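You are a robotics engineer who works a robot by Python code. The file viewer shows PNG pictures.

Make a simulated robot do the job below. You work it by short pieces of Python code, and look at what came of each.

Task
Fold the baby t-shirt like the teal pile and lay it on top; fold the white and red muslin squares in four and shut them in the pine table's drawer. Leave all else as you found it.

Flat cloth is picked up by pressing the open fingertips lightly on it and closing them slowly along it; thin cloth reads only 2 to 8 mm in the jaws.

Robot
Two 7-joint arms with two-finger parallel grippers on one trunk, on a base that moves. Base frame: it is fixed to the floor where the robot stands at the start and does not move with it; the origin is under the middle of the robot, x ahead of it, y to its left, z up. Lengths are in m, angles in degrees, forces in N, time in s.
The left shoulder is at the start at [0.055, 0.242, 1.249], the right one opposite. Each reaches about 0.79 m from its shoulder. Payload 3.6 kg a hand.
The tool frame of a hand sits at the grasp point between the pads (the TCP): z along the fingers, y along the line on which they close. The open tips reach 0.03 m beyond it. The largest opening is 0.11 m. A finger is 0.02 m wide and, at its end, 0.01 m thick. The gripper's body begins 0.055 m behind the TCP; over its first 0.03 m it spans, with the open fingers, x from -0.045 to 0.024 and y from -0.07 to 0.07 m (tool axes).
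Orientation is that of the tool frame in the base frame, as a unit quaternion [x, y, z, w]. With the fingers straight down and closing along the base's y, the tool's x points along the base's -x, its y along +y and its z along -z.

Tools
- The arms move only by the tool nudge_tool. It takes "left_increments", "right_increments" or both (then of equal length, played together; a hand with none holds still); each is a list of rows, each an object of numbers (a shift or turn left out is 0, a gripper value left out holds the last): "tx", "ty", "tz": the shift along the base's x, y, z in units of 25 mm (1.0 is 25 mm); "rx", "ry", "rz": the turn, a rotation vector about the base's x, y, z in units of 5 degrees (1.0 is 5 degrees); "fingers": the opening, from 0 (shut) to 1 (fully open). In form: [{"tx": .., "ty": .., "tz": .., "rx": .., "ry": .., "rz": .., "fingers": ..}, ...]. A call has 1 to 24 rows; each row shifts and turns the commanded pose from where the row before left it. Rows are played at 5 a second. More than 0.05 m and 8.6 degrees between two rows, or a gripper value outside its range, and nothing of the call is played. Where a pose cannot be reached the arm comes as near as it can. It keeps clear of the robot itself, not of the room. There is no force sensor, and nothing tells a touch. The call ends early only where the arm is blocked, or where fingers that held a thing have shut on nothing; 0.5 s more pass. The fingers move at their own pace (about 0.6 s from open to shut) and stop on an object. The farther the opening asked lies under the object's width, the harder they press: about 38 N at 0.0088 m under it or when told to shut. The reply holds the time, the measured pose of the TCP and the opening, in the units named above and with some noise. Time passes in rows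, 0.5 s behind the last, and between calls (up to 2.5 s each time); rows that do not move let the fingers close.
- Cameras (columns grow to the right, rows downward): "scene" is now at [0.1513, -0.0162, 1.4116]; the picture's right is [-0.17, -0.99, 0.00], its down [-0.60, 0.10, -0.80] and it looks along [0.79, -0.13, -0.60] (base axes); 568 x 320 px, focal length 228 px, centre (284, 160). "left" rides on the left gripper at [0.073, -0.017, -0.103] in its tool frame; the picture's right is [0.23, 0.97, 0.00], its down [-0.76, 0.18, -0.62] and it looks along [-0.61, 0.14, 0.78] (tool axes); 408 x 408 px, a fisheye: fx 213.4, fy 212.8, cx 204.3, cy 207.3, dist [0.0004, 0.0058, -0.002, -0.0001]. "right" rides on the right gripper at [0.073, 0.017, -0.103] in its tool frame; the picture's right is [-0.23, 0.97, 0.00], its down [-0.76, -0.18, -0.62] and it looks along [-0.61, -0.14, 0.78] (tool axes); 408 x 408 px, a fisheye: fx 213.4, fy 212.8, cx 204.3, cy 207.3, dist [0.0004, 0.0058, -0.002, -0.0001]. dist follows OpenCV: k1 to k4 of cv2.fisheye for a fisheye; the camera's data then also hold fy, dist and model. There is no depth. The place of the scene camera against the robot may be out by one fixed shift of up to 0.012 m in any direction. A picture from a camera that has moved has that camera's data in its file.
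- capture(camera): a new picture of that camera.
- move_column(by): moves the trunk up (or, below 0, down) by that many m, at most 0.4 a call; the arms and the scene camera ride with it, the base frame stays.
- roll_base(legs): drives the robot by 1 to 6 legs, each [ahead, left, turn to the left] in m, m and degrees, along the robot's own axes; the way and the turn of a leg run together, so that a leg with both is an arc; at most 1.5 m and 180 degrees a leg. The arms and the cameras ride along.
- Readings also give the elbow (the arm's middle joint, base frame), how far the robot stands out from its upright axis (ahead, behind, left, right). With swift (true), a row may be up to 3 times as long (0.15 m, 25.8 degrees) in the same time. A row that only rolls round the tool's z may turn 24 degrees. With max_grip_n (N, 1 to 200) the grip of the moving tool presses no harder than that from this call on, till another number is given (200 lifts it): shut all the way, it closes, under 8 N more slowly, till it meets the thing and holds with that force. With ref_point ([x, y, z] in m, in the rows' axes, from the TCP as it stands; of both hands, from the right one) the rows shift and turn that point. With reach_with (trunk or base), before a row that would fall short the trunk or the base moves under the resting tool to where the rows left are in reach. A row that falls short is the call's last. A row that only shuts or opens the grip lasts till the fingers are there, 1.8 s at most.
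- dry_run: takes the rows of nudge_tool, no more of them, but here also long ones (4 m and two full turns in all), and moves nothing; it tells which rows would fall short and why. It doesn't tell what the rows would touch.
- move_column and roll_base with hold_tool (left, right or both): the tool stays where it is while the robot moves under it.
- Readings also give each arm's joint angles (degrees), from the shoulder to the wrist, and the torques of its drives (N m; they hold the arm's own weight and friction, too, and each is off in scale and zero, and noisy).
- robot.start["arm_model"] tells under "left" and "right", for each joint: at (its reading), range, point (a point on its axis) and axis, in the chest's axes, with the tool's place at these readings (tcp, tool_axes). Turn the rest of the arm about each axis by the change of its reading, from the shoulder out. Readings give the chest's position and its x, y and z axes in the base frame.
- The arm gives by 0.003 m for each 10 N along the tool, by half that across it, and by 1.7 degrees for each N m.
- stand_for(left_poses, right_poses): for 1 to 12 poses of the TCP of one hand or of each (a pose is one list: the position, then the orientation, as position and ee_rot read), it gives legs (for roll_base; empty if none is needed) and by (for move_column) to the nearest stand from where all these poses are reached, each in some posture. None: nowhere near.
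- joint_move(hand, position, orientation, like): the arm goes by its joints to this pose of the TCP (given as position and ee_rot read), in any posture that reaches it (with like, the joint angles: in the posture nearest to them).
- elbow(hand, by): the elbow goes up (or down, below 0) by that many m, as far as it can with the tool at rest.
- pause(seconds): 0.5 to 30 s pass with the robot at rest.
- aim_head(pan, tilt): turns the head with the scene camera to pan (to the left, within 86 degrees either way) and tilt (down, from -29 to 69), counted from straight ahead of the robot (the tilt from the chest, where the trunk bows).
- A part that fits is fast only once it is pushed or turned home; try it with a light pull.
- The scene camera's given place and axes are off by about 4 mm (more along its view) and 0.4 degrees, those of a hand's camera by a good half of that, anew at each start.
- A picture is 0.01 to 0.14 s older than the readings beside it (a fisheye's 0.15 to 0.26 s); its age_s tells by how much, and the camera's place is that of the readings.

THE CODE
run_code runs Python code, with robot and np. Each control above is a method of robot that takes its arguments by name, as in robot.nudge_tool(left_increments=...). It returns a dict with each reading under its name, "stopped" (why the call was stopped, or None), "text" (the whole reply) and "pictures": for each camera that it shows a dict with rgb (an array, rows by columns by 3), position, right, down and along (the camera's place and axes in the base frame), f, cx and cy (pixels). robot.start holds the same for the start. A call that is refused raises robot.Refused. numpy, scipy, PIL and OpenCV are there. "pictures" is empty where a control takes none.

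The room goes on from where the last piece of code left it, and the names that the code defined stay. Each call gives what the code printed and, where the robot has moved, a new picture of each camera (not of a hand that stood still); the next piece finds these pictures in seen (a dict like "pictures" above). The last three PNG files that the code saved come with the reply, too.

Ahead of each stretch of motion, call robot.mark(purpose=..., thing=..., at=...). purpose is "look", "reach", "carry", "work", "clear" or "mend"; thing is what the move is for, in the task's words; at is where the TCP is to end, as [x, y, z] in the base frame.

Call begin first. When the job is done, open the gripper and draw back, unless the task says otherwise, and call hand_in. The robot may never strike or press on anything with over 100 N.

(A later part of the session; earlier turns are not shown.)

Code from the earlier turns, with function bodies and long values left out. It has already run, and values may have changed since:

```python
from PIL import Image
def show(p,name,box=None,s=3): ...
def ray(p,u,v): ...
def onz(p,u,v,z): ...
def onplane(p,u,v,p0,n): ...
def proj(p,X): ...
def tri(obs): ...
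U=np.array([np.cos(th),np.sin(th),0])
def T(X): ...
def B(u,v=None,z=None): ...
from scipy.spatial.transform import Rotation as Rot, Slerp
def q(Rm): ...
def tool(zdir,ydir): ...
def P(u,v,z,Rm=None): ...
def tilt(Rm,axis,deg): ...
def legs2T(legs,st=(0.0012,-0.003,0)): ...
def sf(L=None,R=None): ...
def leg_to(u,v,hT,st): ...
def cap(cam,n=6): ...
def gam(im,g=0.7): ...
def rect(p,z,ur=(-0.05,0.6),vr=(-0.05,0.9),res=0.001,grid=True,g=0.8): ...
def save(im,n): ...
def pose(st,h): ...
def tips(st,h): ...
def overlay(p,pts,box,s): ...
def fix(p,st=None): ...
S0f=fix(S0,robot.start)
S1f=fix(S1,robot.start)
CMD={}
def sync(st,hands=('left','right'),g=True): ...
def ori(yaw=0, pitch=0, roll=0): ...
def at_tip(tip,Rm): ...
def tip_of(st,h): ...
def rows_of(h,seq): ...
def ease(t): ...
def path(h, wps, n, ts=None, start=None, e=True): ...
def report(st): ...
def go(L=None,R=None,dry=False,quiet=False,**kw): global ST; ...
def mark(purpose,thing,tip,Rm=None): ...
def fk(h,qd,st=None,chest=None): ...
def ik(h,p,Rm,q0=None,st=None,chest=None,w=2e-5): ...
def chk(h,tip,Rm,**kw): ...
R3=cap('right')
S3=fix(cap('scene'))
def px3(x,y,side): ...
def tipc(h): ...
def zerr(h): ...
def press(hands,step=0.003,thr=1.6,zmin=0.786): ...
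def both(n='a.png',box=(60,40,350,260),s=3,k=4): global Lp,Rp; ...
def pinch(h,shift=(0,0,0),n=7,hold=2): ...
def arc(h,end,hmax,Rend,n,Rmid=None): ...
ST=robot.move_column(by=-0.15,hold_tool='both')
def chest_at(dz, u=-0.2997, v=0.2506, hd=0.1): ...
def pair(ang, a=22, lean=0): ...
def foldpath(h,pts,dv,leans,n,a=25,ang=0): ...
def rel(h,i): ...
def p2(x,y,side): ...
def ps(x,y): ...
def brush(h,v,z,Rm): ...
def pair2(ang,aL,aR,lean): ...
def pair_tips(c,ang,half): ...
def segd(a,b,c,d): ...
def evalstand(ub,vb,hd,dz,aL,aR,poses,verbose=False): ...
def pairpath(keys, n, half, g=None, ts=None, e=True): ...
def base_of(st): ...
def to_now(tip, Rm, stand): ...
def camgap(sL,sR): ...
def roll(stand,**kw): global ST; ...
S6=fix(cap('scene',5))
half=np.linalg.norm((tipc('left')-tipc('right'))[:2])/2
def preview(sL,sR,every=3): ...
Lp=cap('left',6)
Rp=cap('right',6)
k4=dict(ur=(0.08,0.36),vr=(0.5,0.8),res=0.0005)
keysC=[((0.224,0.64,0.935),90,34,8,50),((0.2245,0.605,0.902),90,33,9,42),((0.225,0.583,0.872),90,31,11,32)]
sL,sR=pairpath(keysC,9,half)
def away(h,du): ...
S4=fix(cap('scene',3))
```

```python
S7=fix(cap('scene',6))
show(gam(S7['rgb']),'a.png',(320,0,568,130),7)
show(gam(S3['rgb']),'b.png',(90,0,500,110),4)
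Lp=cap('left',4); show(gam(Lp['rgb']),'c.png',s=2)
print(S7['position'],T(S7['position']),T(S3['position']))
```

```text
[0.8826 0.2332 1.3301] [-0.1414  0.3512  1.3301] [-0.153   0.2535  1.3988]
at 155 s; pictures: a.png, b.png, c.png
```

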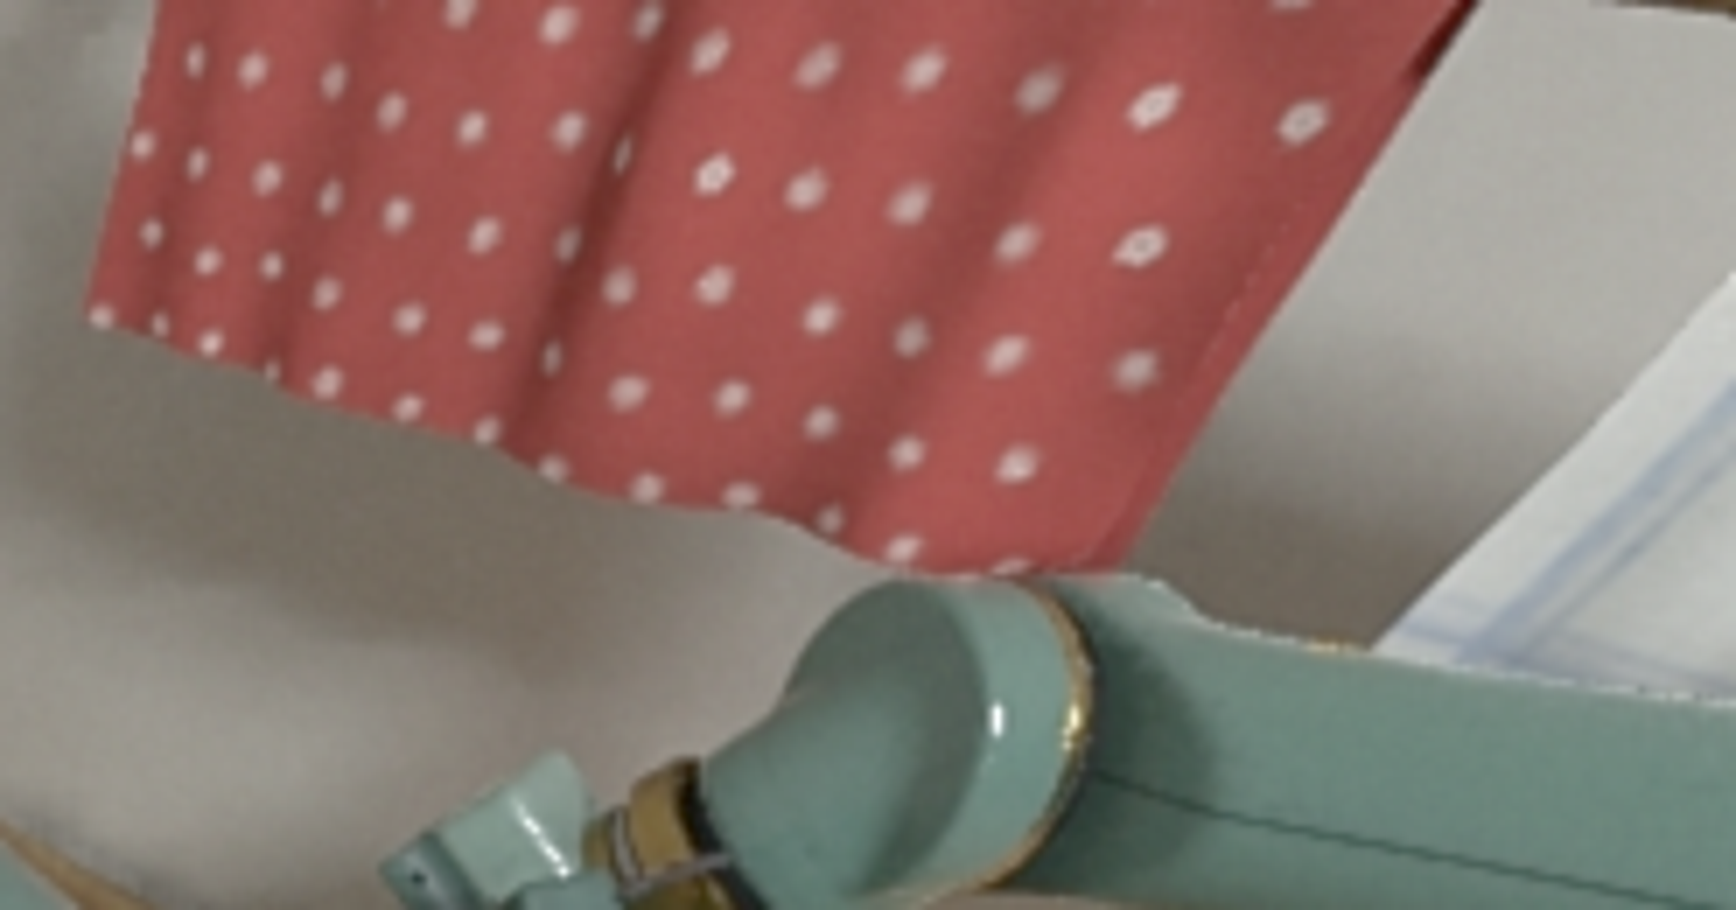

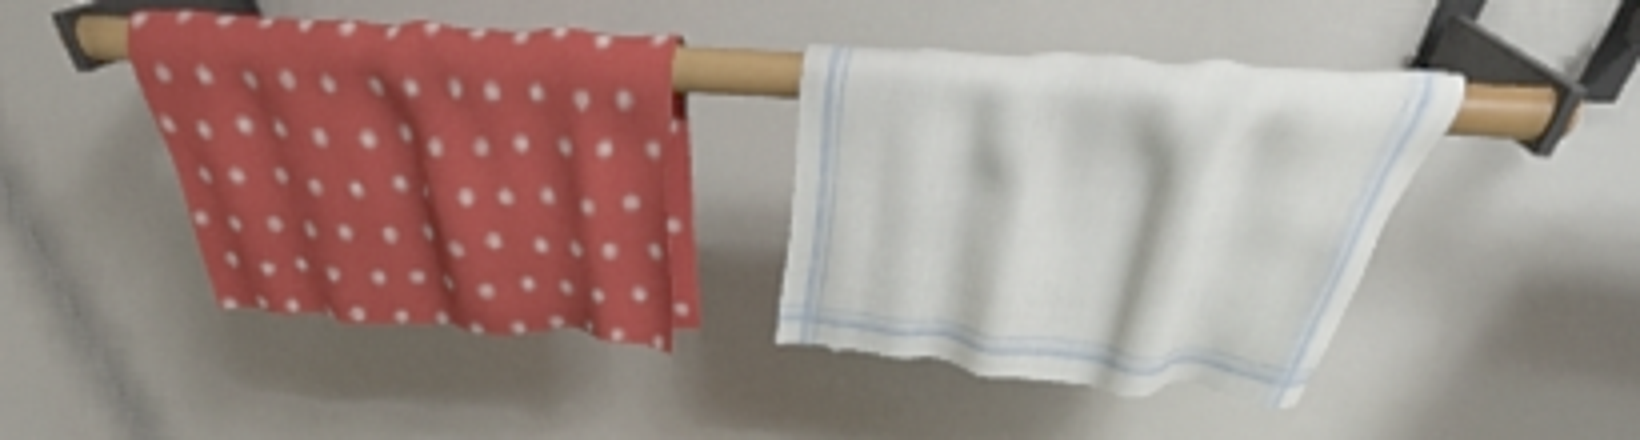

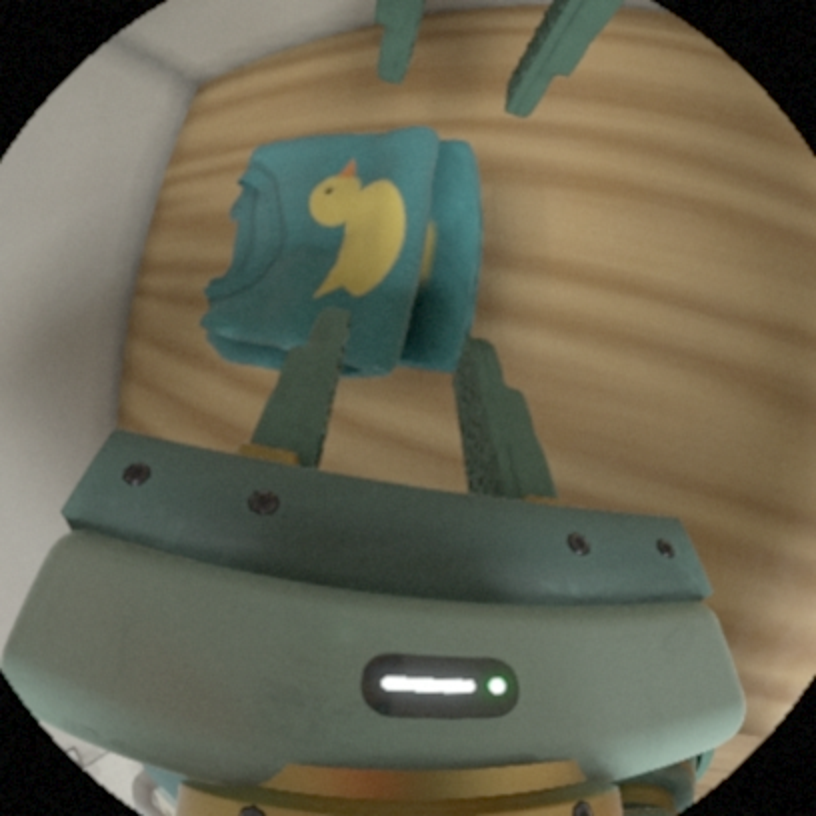

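```python
def crop(p,box,s,g=0.7): return np.array(Image.fromarray(gam(p['rgb'],g)).crop(box).resize(((box[2]-box[0])*s,(box[3]-box[1])*s),Image.BICUBIC))
save(np.vstack([crop(S0f,(105,5,295,70),9),crop(S1f,(345,10,535,90),9)]),'a.png')
save(crop(S6,(440,40,568,120),12),'b.png')
```

```text
at 155 s; pictures: a.png, b.png
```

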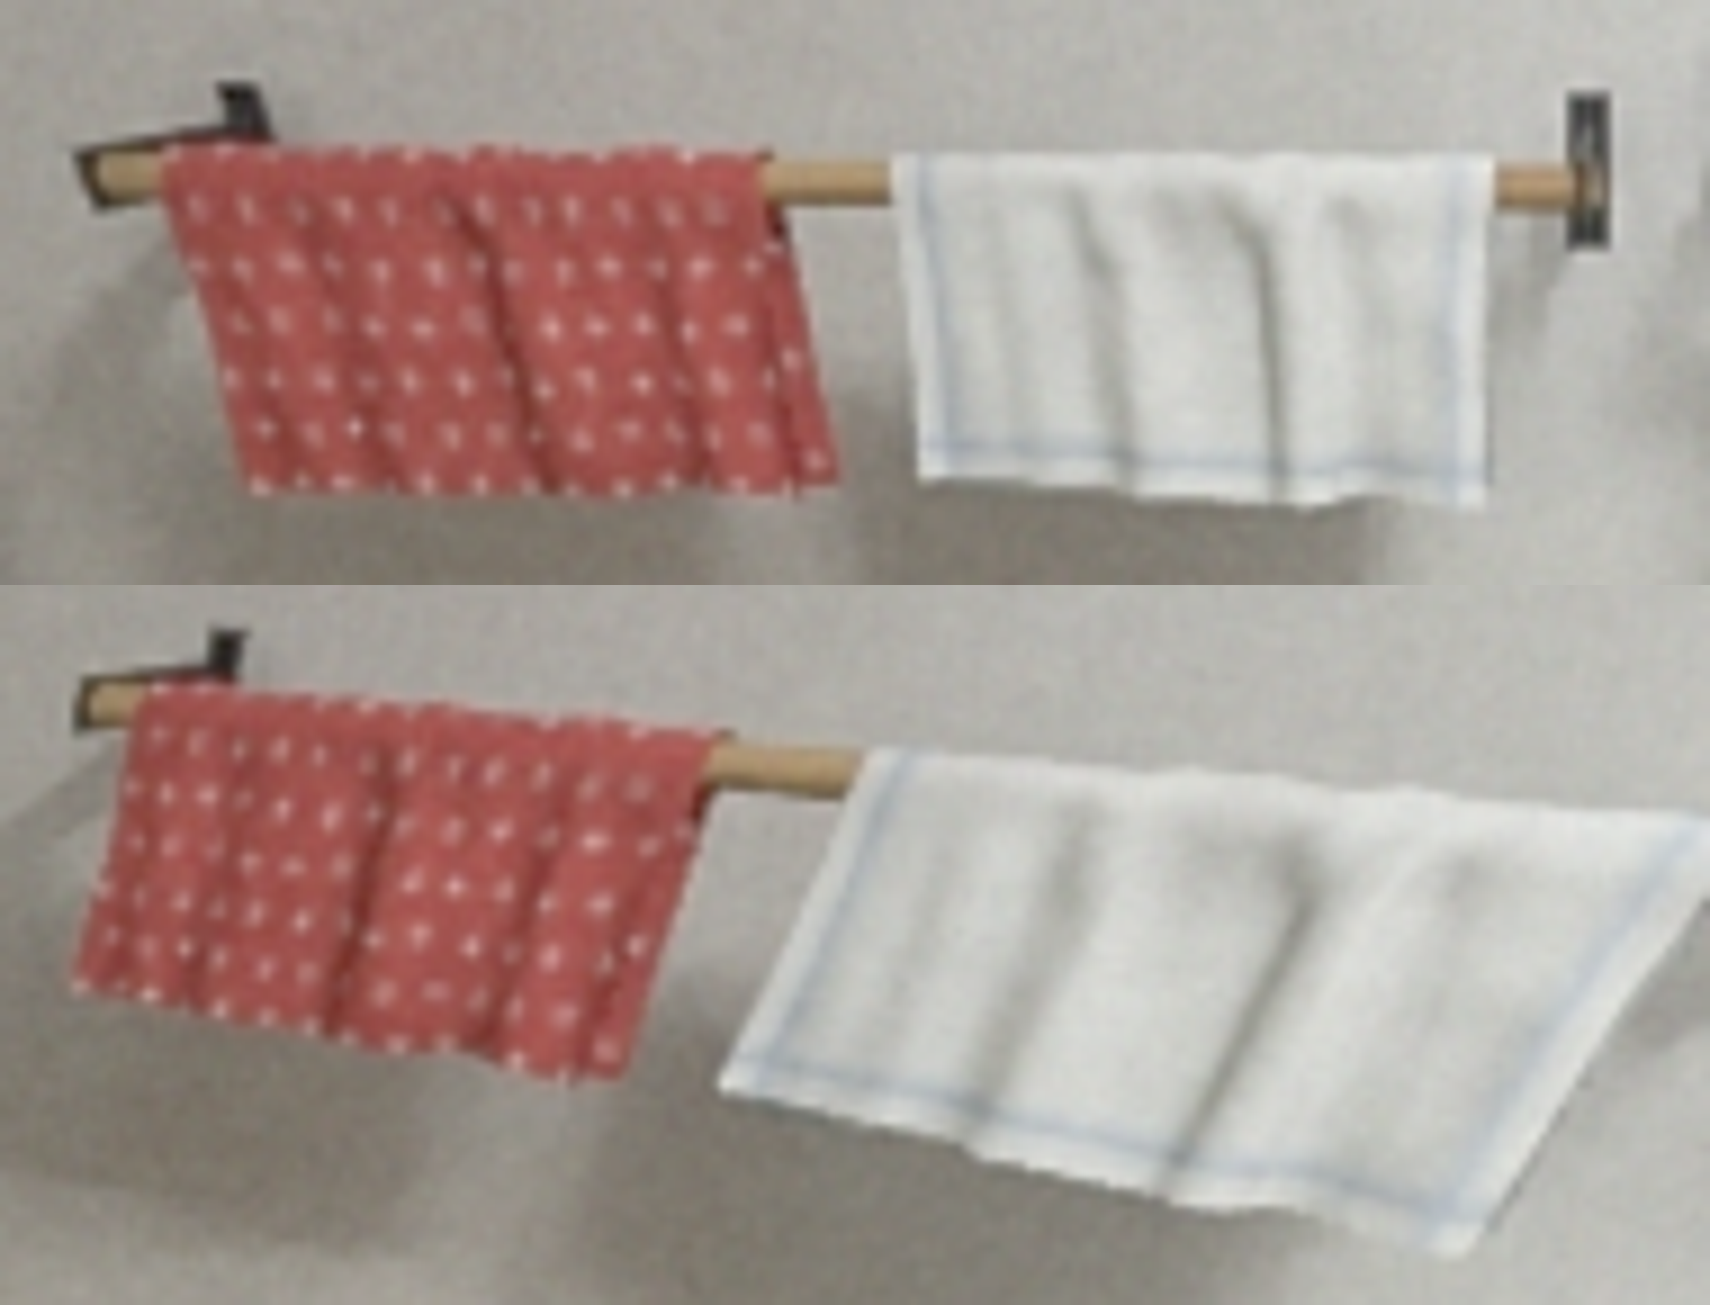

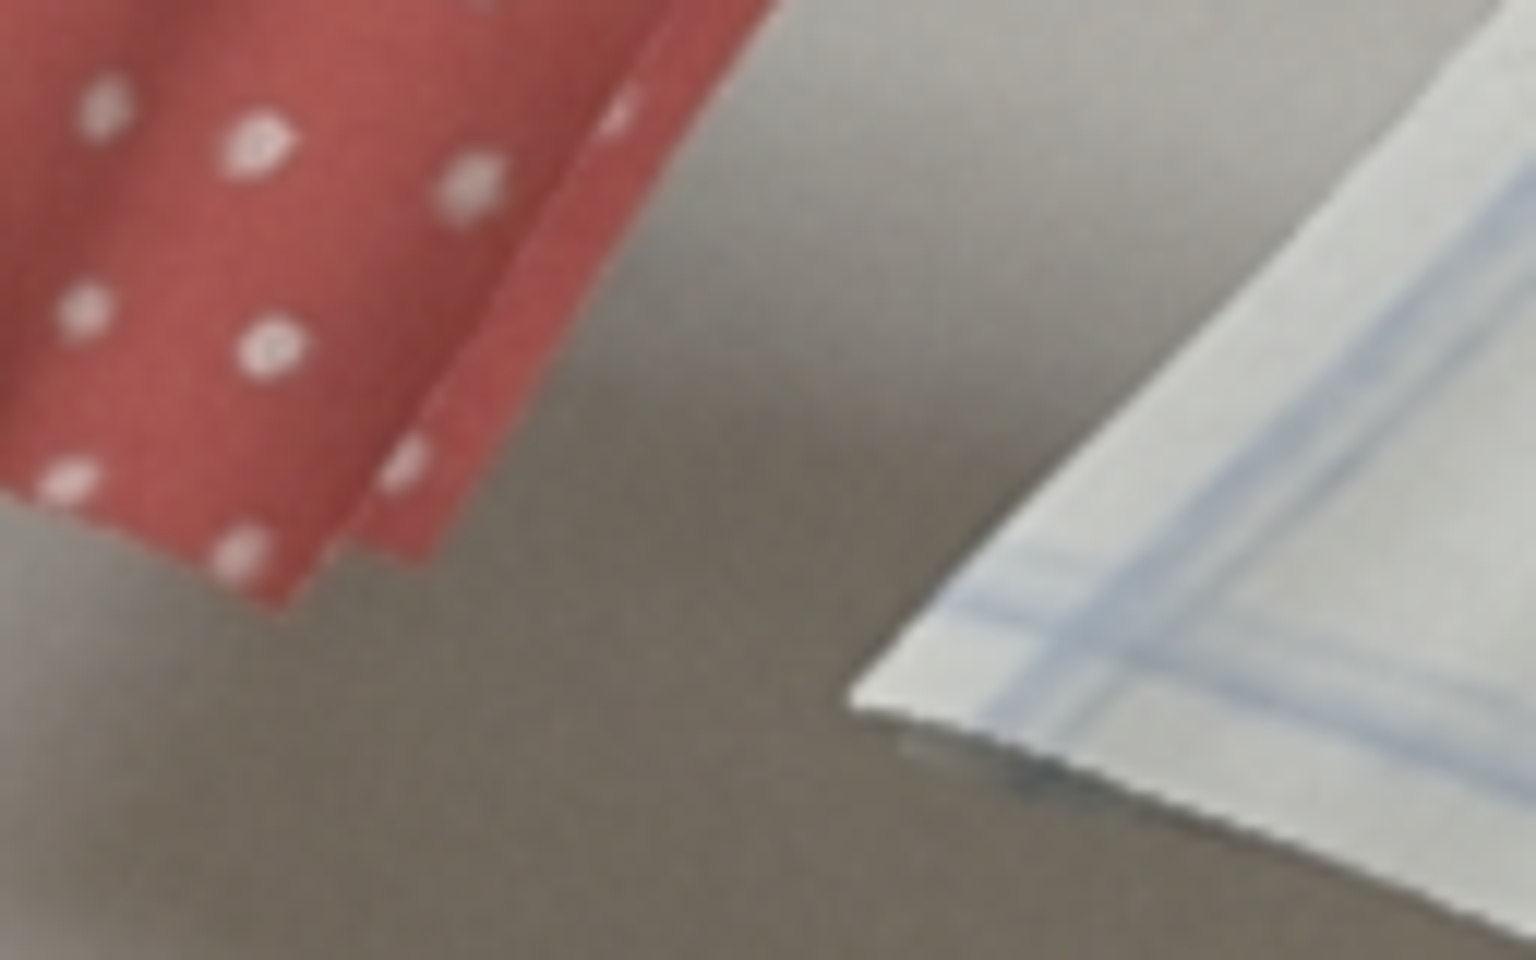

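```python
a0=lambda x,y:(S0f,105+x/9,5+y/9); a1=lambda x,y:(S1f,345+x/9,10+(y-585)/9); a3=lambda x,y:(S3,90+x/4,y/4); a6=lambda x,y:(S6,440+x/12,40+y/12)
F={'red front BL':[a0(250,492),a1(72,990),a3(222,308),(S7,320+85/7,322/7)],
   'red front BR':[a0(797,497),a1(570,1085),a3(671,352),a6(283,615)],
   'red back BR':[a0(840,485),a1(627,1080),a3(699,327),a6(428,572)],
   'red TR':[a0(770,152),a1(730,733),a3(683,36)],
   'red TL':[a0(172,145),a1(152,682),a3(138,12)],
   'rail at red R':[a0(765,180),a1(712,768),a3(674,70)],
   'rail at red L':[a0(160,176),a1(132,706),a3(130,38)],
   'rail at white L':[a0(890,181),a1(856,775),a3(801,75)],
   'rail at white R':[a0(1494,183),a3(1457,109)],
   'white BL':[a0(918,478),a1(718,1088),a3(777,343),a6(848,705)],
   'white BR':[a0(1485,503),a1(1468,1255),a3(1292,408)],
   'white TL':[a0(892,155),a1(868,748),a3(808,45)],
   'white TR':[a0(1496,157),a3(1466,77)]}
for k,o in F.items():
    X,e=tri(o); print(k,T(X),np.round(e,1))
print('rail dia px',(96-52)/4, np.linalg.norm(B(0.355,0.39,1.27)-S3['position'])*(44/4)/228.4)
```

```text
red front BL [0.362  0.7201 1.1236] [0.8 0.7 0.3 0.9]
red front BR [0.3355 0.4093 1.1315] [0.6 1.7 2.3 2.3]
red back BR [0.3764 0.3997 1.1281] [0.7 1.  1.3 1.6]
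red TR [0.3718 0.3998 1.2843] [0.3 1.8 3.1]
red TL [0.3985 0.7213 1.2812] [1.1 1.2 0.8]
rail at red R [0.367  0.4031 1.2711] [0.8 1.7 2.3]
rail at red L [0.3933 0.7292 1.2688] [0.8 1.  1. ]
rail at white L [0.3393 0.3328 1.2765] [0.  1.9 3.2]
rail at white R [0.3394 0.0381 1.278 ] [0.4 1.2]
white BL [0.3417 0.3454 1.1404] [0.5 1.3 2.1 2.1]
white BR [0.3411 0.0498 1.1284] [0.4 1.2 0.7]
white TL [0.3398 0.3305 1.2878] [0.2 2.4 4. ]
white TR [0.3469 0.0372 1.2883] [0.5 1.4]
rail dia px 11.0 0.02608187785752653
at 155 s; pictures: none, as the robot has not moved
```

```python
def ikbest(h,tip,Rm,ch,seeds):
    best=None
    for s in seeds:
        qq,e=ik(h,at_tip(tip,Rm),Rm,q0=np.array(s,float),chest=ch)
        if best is None or e<best[1]-1e-3: best=(qq,e)
        if e<1e-3: break
    return best
def chain(h,poses,ch,q0,steps=5):
    qq=np.array(q0,float); out=[]; prev=None
    for tip,Rm in poses:
        tip=np.array(tip,float); emax=0
        seq=[(tip,Rm)] if prev is None else [(prev[0]+(tip-prev[0])*t,Slerp([0,1],Rot.from_matrix([prev[1],Rm]))(t).as_matrix()) for t in np.linspace(0,1,steps+1)[1:]]
        for t_,R_ in seq:
            qq,e=ik(h,at_tip(t_,R_),R_,q0=qq,chest=ch); emax=max(emax,e)
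        pts=fk(h,qq,chest=ch)[2]; out.append((emax,qq.copy(),pts[3],pts[5])); prev=(tip,Rm)
    return out
def pr(out):
    for e,qq,el,wr in out: print('   e%3d'%(e*1000),np.round(qq).astype(int),'elb',np.round(el,2),'wr',np.round(wr,2))
for hd in (18,):
    ch=chest_at(-0.067,-0.28,0.25,hd)
    Lposes=[((0.12,0.5,0.98),pair(45,15,30)[0]),((0.2,0.62,1.03),pair(10,0,80)[0]),((0.30,0.70,1.08),pair(0,0,125)[0]),((0.355,0.705,1.14),pair(0,0,140)[0]),
            ((0.2,0.66,1.17),pair(10,0,85)[0]),((0.05,0.58,1.2),pair(45,0,45)[0]),((-0.02,0.47,1.13),pair(90,-10,15)[0]),((-0.02,0.31,0.96),pair(90,-10,0)[0]),((-0.02,0.47,0.82),pair(90,-10,-15)[0])]
    Rposes=[((0.2,0.40,0.98),pair(45,15,30)[1]),((0.22,0.38,1.03),pair(10,25,80)[1]),((0.29,0.39,1.08),pair(0,30,125)[1]),((0.345,0.42,1.14),pair(0,30,140)[1]),
            ((0.24,0.39,1.17),pair(10,20,85)[1]),((0.25,0.38,1.2),pair(45,0,45)[1]),((0.28,0.47,1.13),pair(90,-15,25)[1]),((0.28,0.31,0.96),pair(90,-15,0)[1]),((0.28,0.47,0.82),pair(90,-15,5)[1])]
    print(hd,'left'); pr(chain('left',Lposes,ch,ST['left_joint angles']))
    print(hd,'right'); pr(chain('right',Rposes,ch,ST['right_joint angles']))
```

```text
18 left
   e  0 [ 134   25 -130  134 -138   71   29] elb [-0.08  0.68  1.33] wr [0.   0.47 1.16]
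   e 67 [  13  -19   16  126 -161   61 -152] elb [-0.21  0.43  0.89] wr [-0.02  0.61  1.02]
   e 46 [  31    9    1   93  -90   15 -169] elb [-0.16  0.59  0.91] wr [0.09 0.68 1.  ]
   e 86 [  43    5    0   84  -90   12 -169] elb [-0.1   0.59  0.94] wr [0.15 0.67 1.05]
   e 39 [  48   58  -23  129 -161   62  -66] elb [-0.24  0.79  1.07] wr [-0.02  0.67  1.21]
   e 28 [ 167   37 -119  135 -115  103  -12] elb [-0.23  0.69  1.42] wr [-0.06  0.47  1.36]
   e  0 [ 148   24 -108  120  -82  112   29] elb [-0.12  0.66  1.4 ] wr [0.02 0.41 1.34]
   e  0 [ 119    3 -107  119  -90   79   66] elb [0.   0.58 1.28] wr [0.02 0.31 1.18]
   e  0 [ 105   37 -129  123 -103   57   43] elb [-0.09  0.74  1.19] wr [0.02 0.53 1.03]
18 right
   e  0 [ 104   31 -100  111 -121   61  -51] elb [ 0.18 -0.    1.2 ] wr [0.17 0.28 1.16]
   e 65 [ 151  -20 -144  127 -161   77   55] elb [0.01 0.22 1.39] wr [0.03 0.31 1.12]
   e154 [ 147  -20 -144  113 -161   95   24] elb [0.03 0.22 1.38] wr [0.06 0.36 1.13]
   e183 [ 145  -20 -144   99 -161   92   12] elb [0.03 0.22 1.37] wr [0.1  0.41 1.16]
   e146 [ 167  -15 -143  127 -161   71   53] elb [-0.04  0.17  1.45] wr [0.04 0.31 1.2 ]
   e 16 [ 160   20 -131  109  -85   40  -46] elb [0.05 0.01 1.43] wr [0.14 0.27 1.36]
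   e  0 [ 135    6 -121   75  -72   60 -117] elb [0.12 0.11 1.36] wr [0.22 0.38 1.32]
   e  0 [ 133   10 -140   95  -85   57 -110] elb [0.13 0.09 1.34] wr [0.22 0.31 1.17]
   e  0 [ 102  -14 -138   52  -84   56 -113] elb [0.12 0.22 1.18] wr [0.22 0.45 1.03]
at 155 s; pictures: none, as the robot has not moved
```

```python
print('leg foot',T(onz(R3,135,99.3,0)),T(onz(S0f,819/3,781/3,0)),T(onz(S0f,837/3,781/3,0)),T(onz(S1f,1155/3,890/3,0)),T(onz(S1f,1178/3,900/3,0)))
for n,(u,v) in dict(dl=(808,1028),dlb=(822,1090),dr=(1370,1035),drb=(1368,1097)).items(): print(n,T(onplane(S0f,40+u/6,v/6,B(-0.035,0,0),U)))
print('knob',T(onplane(S0f,658/3,535/3,B(-0.06,0,0),U)),T(tri([(S0f,658/3,535/3),(S1f,1129/3,561/3),(R3,120,117)])[0]))
for dz in (-0.067,0):
  for st in ((-0.245,0.28,6),):
    ch=chest_at(dz,*st)
    print(dz,st)
    Lp_=[((0.15,0.55,1.1),pair(30,0,20)[0]),((0.26,0.68,1.35),pair(0,-25,15)[0]),((0.365,0.705,1.27),pair(0,-30,14)[0]),((0.365,0.705,1.44),pair(0,-30,25)[0]),((0.2,0.68,1.3),pair(10,-25,25)[0])]
    Rp_=[((0.2,0.4,1.1),pair(30,20,20)[1]),((0.26,0.41,1.35),pair(0,30,15)[1]),((0.36,0.425,1.27),pair(0,30,14)[1]),((0.36,0.425,1.44),pair(0,30,25)[1]),((0.24,0.4,1.3),pair(10,25,25)[1])]
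    pr(chain('left',Lp_,ch,ST['left_joint angles'])); print(); pr(chain('right',Rp_,ch,ST['right_joint angles']))
```

```text
leg foot [0.0005 0.0297 0.    ] [-0.0265  0.0462  0.    ] [-0.0258  0.0074  0.    ] [-0.0252  0.0345  0.    ] [-0.0108 -0.004   0.    ]
dl [-0.035   0.4643  0.7528]
dlb [-0.035   0.4717  0.69  ]
dr [-0.035   0.0447  0.7523]
drb [-0.035   0.0488  0.6897]
knob [-0.06    0.2603  0.7365] [-0.0438  0.264   0.722 ]
-0.067 (-0.245, 0.28, 6)
   e  0 [ 148   49 -119  130 -109   98  -23] elb [-0.06  0.76  1.34] wr [0.08 0.51 1.31]
   e  0 [ 162   22 -139   61 -106  122 -120] elb [-0.05  0.64  1.43] wr [0.21 0.59 1.54]
   e  0 [ 140   13 -139   37 -107  113 -122] elb [0.04 0.6  1.37] wr [0.32 0.59 1.45]
   e 34 [ 144    5 -134   11 -112  114 -136] elb [0.03 0.56 1.39] wr [0.25 0.59 1.58]
   e  5 [ 167   40 -129   95 -121  124  -89] elb [-0.11  0.72  1.41] wr [0.13 0.57 1.48]

   e  0 [ 131   15 -107  101  -80   59  -53] elb [0.12 0.02 1.34] wr [0.18 0.3  1.29]
   e  0 [ 147    2 -102   53  -70   93  -61] elb [0.06 0.08 1.41] wr [0.21 0.3  1.53]
   e  0 [ 132  -11 -107   23  -72   97  -80] elb [0.1  0.16 1.34] wr [0.31 0.31 1.45]
   e 43 [ 143  -14 -101   11  -78   98  -85] elb [0.05 0.17 1.38] wr [0.24 0.29 1.57]
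   e 20 [144  12 -97  78 -80  81 -54] elb [0.08 0.03 1.4 ] wr [0.17 0.29 1.48]
0 (-0.245, 0.28, 6)
   e  0 [ 140   45 -129  130 -114   85  -13] elb [-0.06  0.75  1.4 ] wr [0.08 0.51 1.31]
   e  0 [ 156   26 -140   72 -102  110 -105] elb [-0.07  0.66  1.49] wr [0.21 0.59 1.54]
   e  0 [ 133   15 -141   45 -103  102 -110] elb [0.03 0.62 1.42] wr [0.32 0.59 1.45]
   e 14 [ 135    5 -140   11 -104  111 -132] elb [0.04 0.56 1.43] wr [0.27 0.59 1.6 ]
   e  0 [ 163   39 -138  102 -113  107  -73] elb [-0.12  0.72  1.47] wr [0.13 0.57 1.48]

   e  0 [ 119   14 -109  100  -89   54  -50] elb [0.13 0.02 1.36] wr [0.18 0.3  1.29]
   e  0 [ 136    7 -100   65  -75   83  -53] elb [0.07 0.06 1.45] wr [0.21 0.3  1.53]
   e  0 [ 122   -5 -103   36  -75   85  -72] elb [0.11 0.13 1.38] wr [0.31 0.31 1.45]
   e 23 [ 134  -15 -102   11  -78   96  -86] elb [0.05 0.18 1.43] wr [0.26 0.3  1.59]
   e  0 [135  14 -99  85 -84  72 -47] elb [0.08 0.02 1.44] wr [0.17 0.29 1.48]
at 155 s; pictures: none, as the robot has not moved
```

```python
STAND=(-0.245,0.28,6)
WL,WR=pair2(0,20,3,8); G=0.045/.11
tl2,RL2=to_now((0.23,0.315,1.335-0.07),WL,STAND); tr2,RR2=to_now((0.23,0.06,1.335-0.07),WR,STAND); print(tl2,tr2)
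sL=path('left',[((0.11,0.51,0.99),pair(72,27,25)[0],G),((0.10,0.52,1.13),pair(48,22,14)[0],G),(tl2,RL2,G)],18,ts=[.3,.66,1])
sR=path('right',[((0.20,0.42,0.98),pair(72,9,25)[1],G),((0.21,0.33,1.12),pair(48,5,14)[1],G),(tr2,RR2,G)],18,ts=[.3,.66,1])
print(camgap(sL,sR)); go(sL,sR,dry=True); preview(sL,sR)
```

```text
[0.1102 0.5213 1.265 ] [0.2426 0.3034 1.265 ]
[0.07 0.06 0.06 0.06 0.07 0.08 0.09 0.11 0.12 0.14 0.15 0.15 0.16 0.16 0.16 0.17 0.17 0.17]
dry: every row is in reach | max step [(33, np.float64(5.2)), (37, np.float64(5.7))]
2 L e0 elb [-0.11  0.63  1.28] wr [0.02 0.43 1.11] q [ 119   -2 -121  110 -145   82   48] R e0 elb [0.24 0.09 1.22] wr [0.26 0.37 1.13] q [ 110   42 -115   99  -86   49 -104]
5 L e0 elb [-0.15  0.67  1.3 ] wr [-0.01  0.46  1.16] q [ 124    9 -116  119 -139   75   39] R e0 elb [0.23 0.05 1.25] wr [0.21 0.33 1.17] q [ 122   49 -120  118 -101   54  -76]
8 L e0 elb [-0.2   0.71  1.33] wr [-0.01  0.51  1.25] q [ 129   20 -107  117 -114   69    9] R e0 elb [0.21 0.   1.29] wr [0.19 0.29 1.26] q [ 137   56 -120  124  -98   73  -69]
11 L e0 elb [-0.23  0.71  1.34] wr [0.01 0.54 1.35] q [133  24 -98 104 -92  78 -27] R e0 elb [ 0.18 -0.01  1.33] wr [0.19 0.28 1.36] q [ 151   54 -119  117  -93   95  -71]
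14 L e0 elb [-0.22  0.69  1.36] wr [0.03 0.56 1.43] q [136  20 -95  88 -83  91 -50] R e0 elb [ 0.16 -0.    1.37] wr [0.21 0.27 1.43] q [ 159   49 -121  104  -91  110  -78]
17 L e0 elb [-0.21  0.67  1.38] wr [0.05 0.57 1.47] q [139  16 -95  76 -80 101 -65] R e0 elb [0.14 0.01 1.39] wr [0.22 0.28 1.48] q [ 163   43 -124   92  -91  119  -84]
at 155 s; pictures: scene
```

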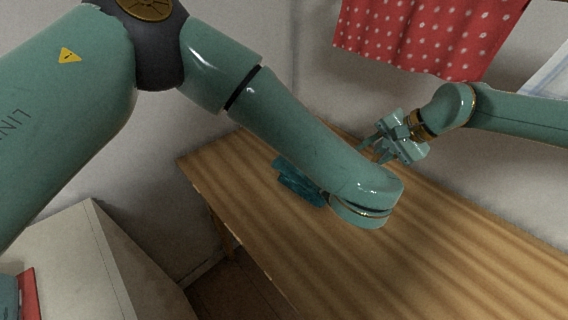

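```python
mark("reach","the white muslin square on the rail",(0.23,0.315,1.335),WL)
go(sL,sR,quiet=True)
ST=robot.move_column(by=0.07); sync(ST,g=False); report(ST)
roll(STAND)
ST=robot.aim_head(pan=-6,tilt=36); report(ST)
S8=fix(cap('scene',5)); show(S8,'b.png')
both(box=(0,0,408,300),s=2,k=3)
```

```text
left tip [0.1109 0.5224 1.3339] err [0. 0. 0.] ang 0.0 gap 0.0454 elbow [-0.2096  0.6577  1.4339]
    q [131.5, 14.0, -91.0, 70.1, -86.8, 106.1, -69.3] tau [15.11, 1.83, 5.08, -3.11, 0.15, -0.18, -0.03]
right tip [0.2434 0.3044 1.3341] err [0. 0. 0.] ang 0.0 gap 0.0429 elbow [0.1568 0.0203 1.4381]
    q [147.8, 44.3, -109.2, 87.9, -104.1, 128.5, -87.9] tau [11.48, -3.92, 6.23, -3.7, 0.11, 0.02, -0.18]
t 160.7 chest [-0.2473  0.2641  1.2535] stopped: None
[  0.044   0.021 -31.3  ] -> [-0.248  0.273 13.4  ] stopped in leg 1: the robot was blocked; the commanded pose is now the measured one [0.52, 0.28, 0.35, 0.51]
left tip [0.2131 0.3694 1.3352] err [0. 0. 0.] ang 0.2 gap 0.0454 elbow [-0.024   0.623   1.4349]
    q [131.6, 14.1, -91.0, 70.2, -86.7, 106.1, -69.4] tau [14.56, 2.54, 5.05, -3.05, 0.08, -0.18, 0.0]
right tip [0.246  0.1158 1.3351] err [0.0799 0.1167 0.    ] ang 0.0 gap 0.0429 elbow [ 0.053  -0.1091  1.4381]
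    q [147.8, 44.4, -109.3, 87.9, -104.1, 128.6, -88.0] tau [10.42, -4.04, 5.87, -3.62, 0.04, 0.02, -0.24]
t 171.3 chest [-0.2188  0.2784  1.2537] stopped: None
at 171 s; pictures: scene, right, left, b.png, a.png
```

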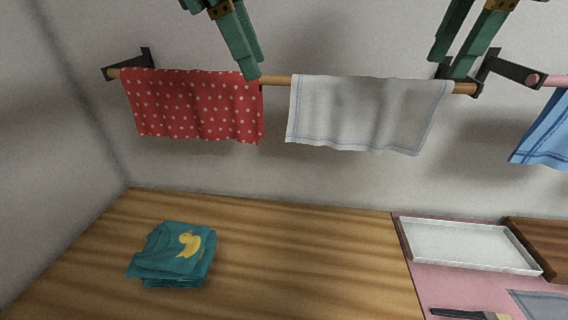

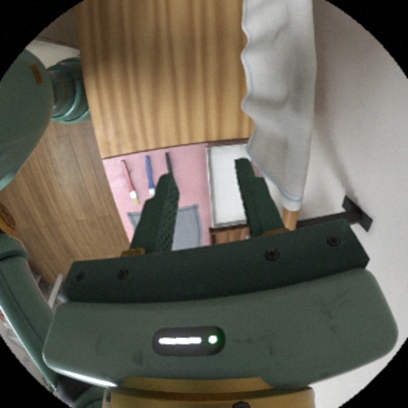

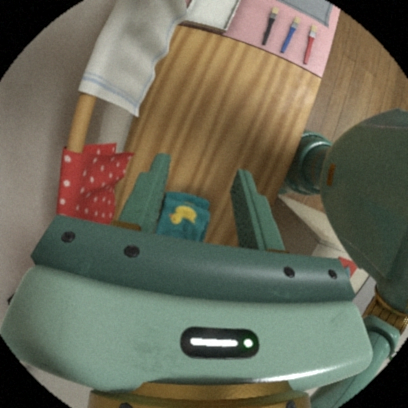

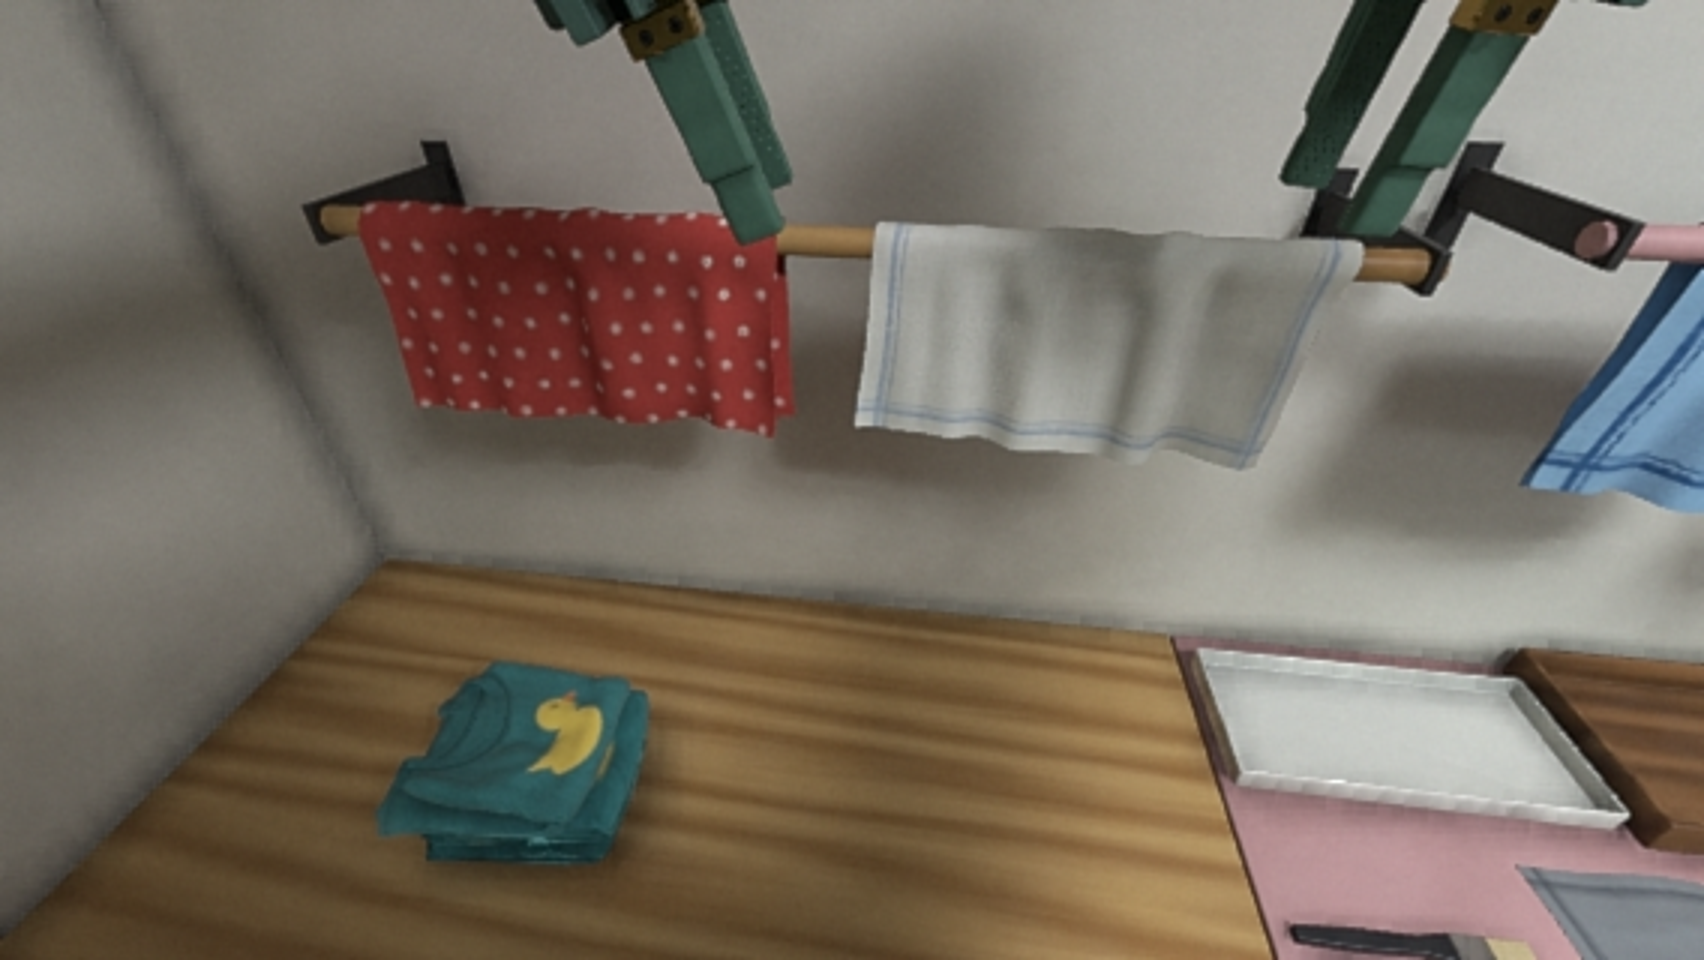

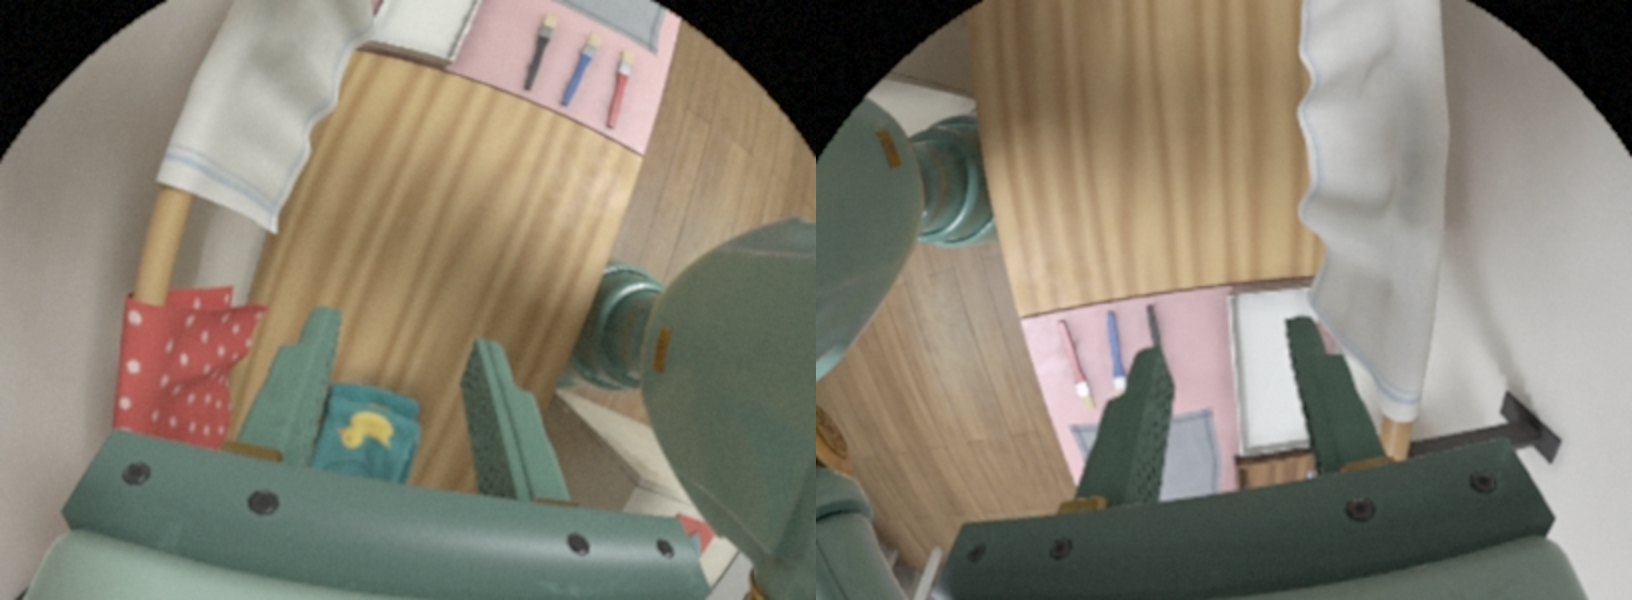

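```python
print('cab corner',T(onz(R3,333,68,0)),T(onz(R3,331,12,0)),T(onz(R3,229,10,0)))
print(T(onz(S6,195,318,0)),T(onz(S6,183,292,0)))
show(gam(R3['rgb'],.6),'a.png',(30,0,408,130),4)
save(np.hstack([rect(S8,0.85,**k4),rect(S8,0.87,**k4),rect(Lp,0.87,**k4)]),'c.png')
save(crop(S8,(115,210,230,300),12),'b.png')
```

```text
cab corner [0.0085 0.949  0.    ] [-0.2688  0.9769  0.    ] [-0.2866  0.5144  0.    ]
[-0.2975  0.8219  0.    ] [-0.2896  0.969   0.    ]
at 171 s; pictures: a.png, c.png, b.png
```

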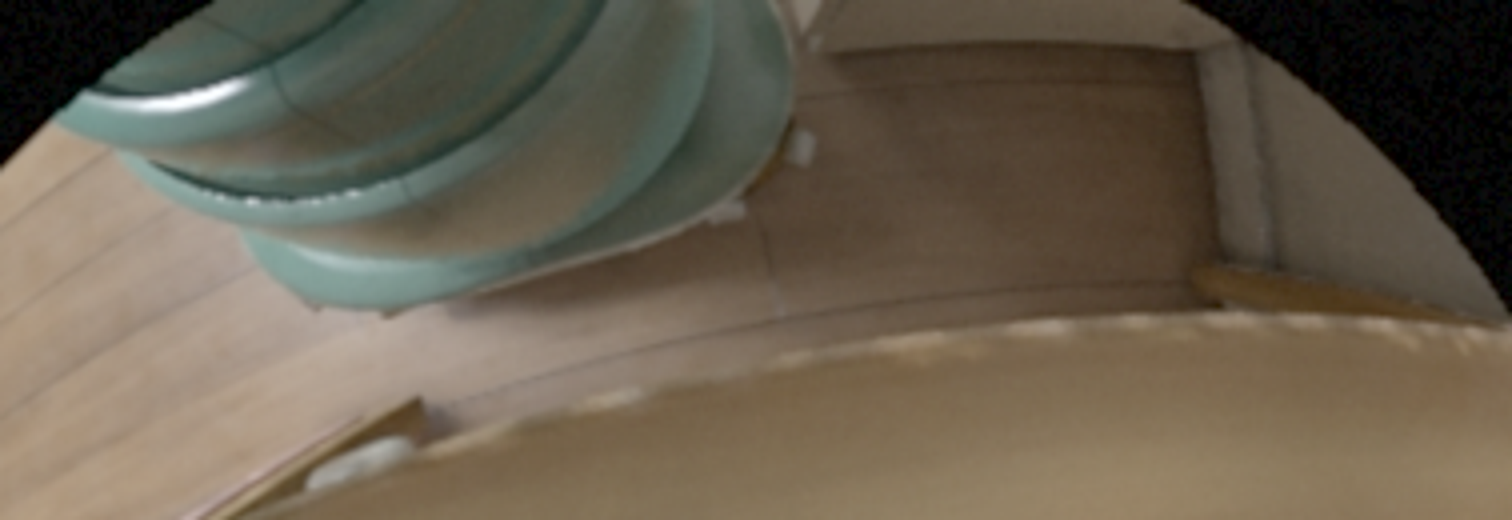

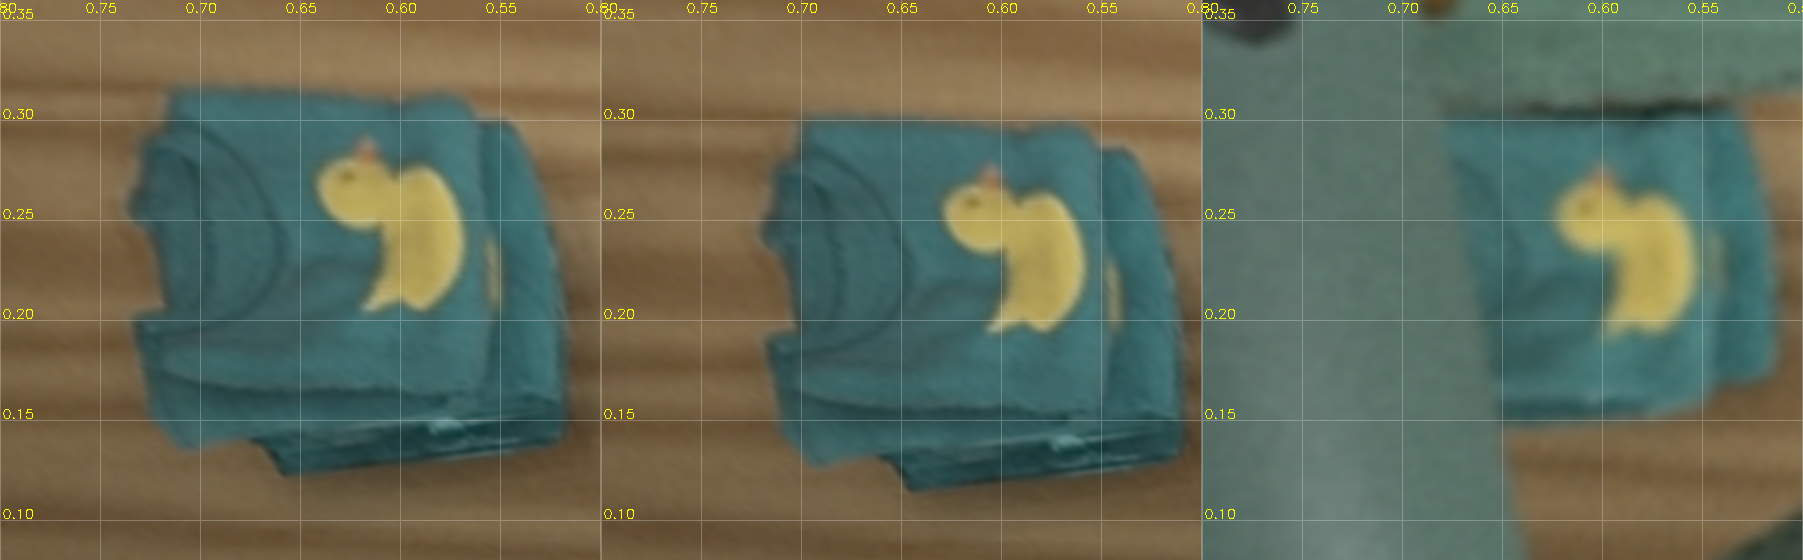

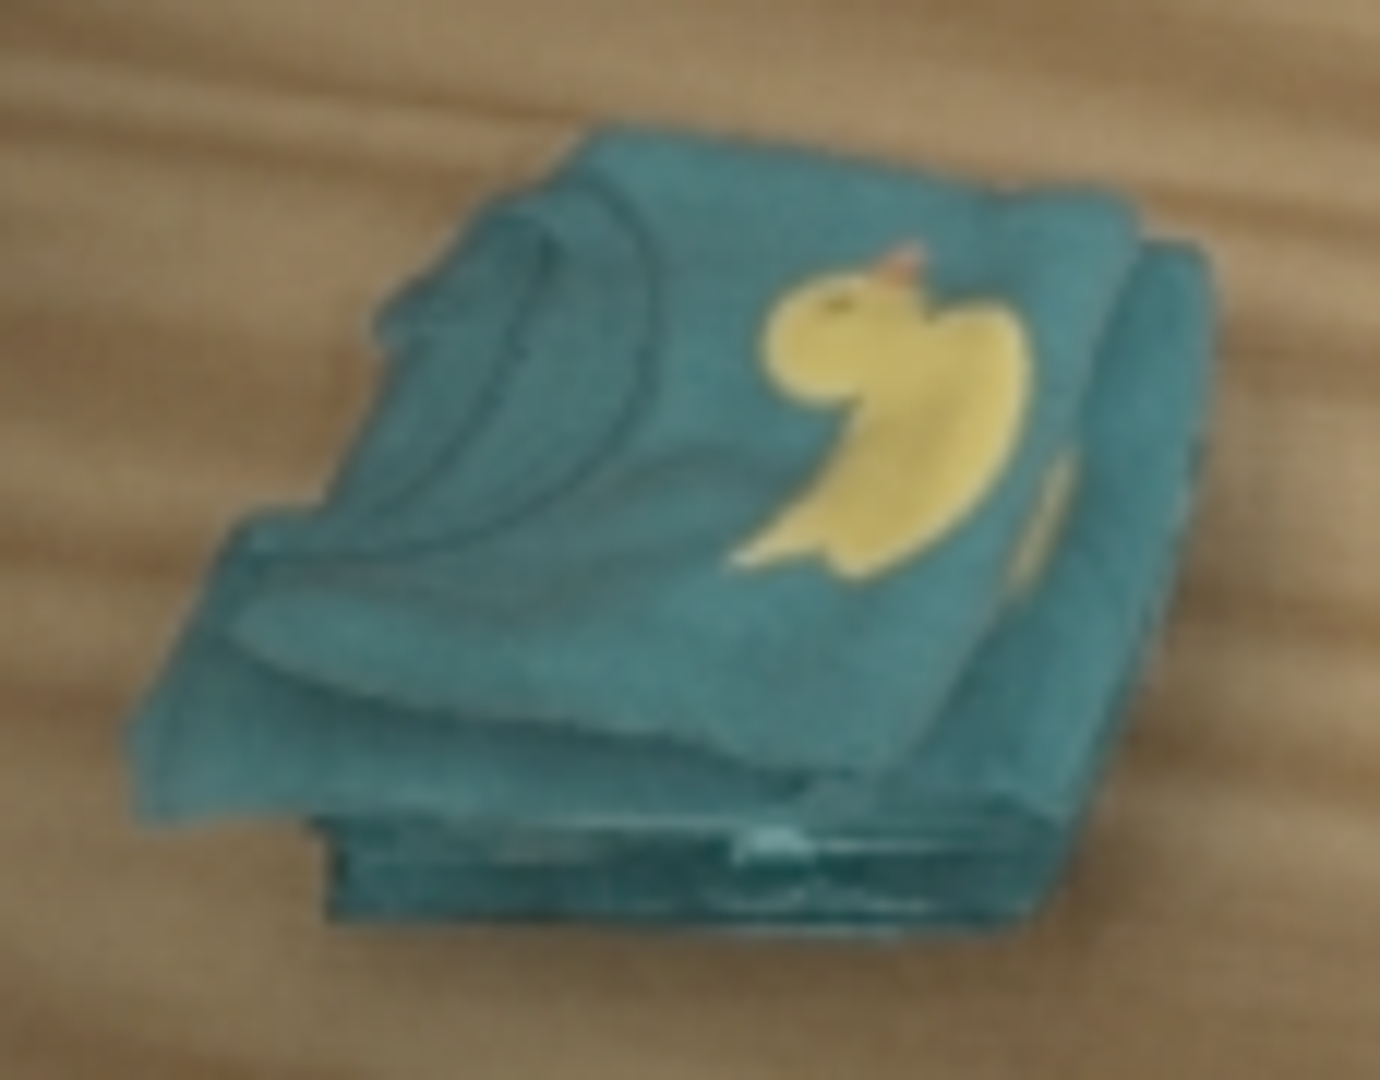

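```python
Lp=cap('left',6);Rp=cap('right',6); L8,R8=Lp,Rp
save(crop(Lp,(40,60,170,230),7),'a.png'); save(crop(Rp,(220,100,340,250),8),'b.png')
save(crop(S8,(110,55,490,165),5),'c.png')
```

```text
at 171 s; pictures: a.png, b.png, c.png
```

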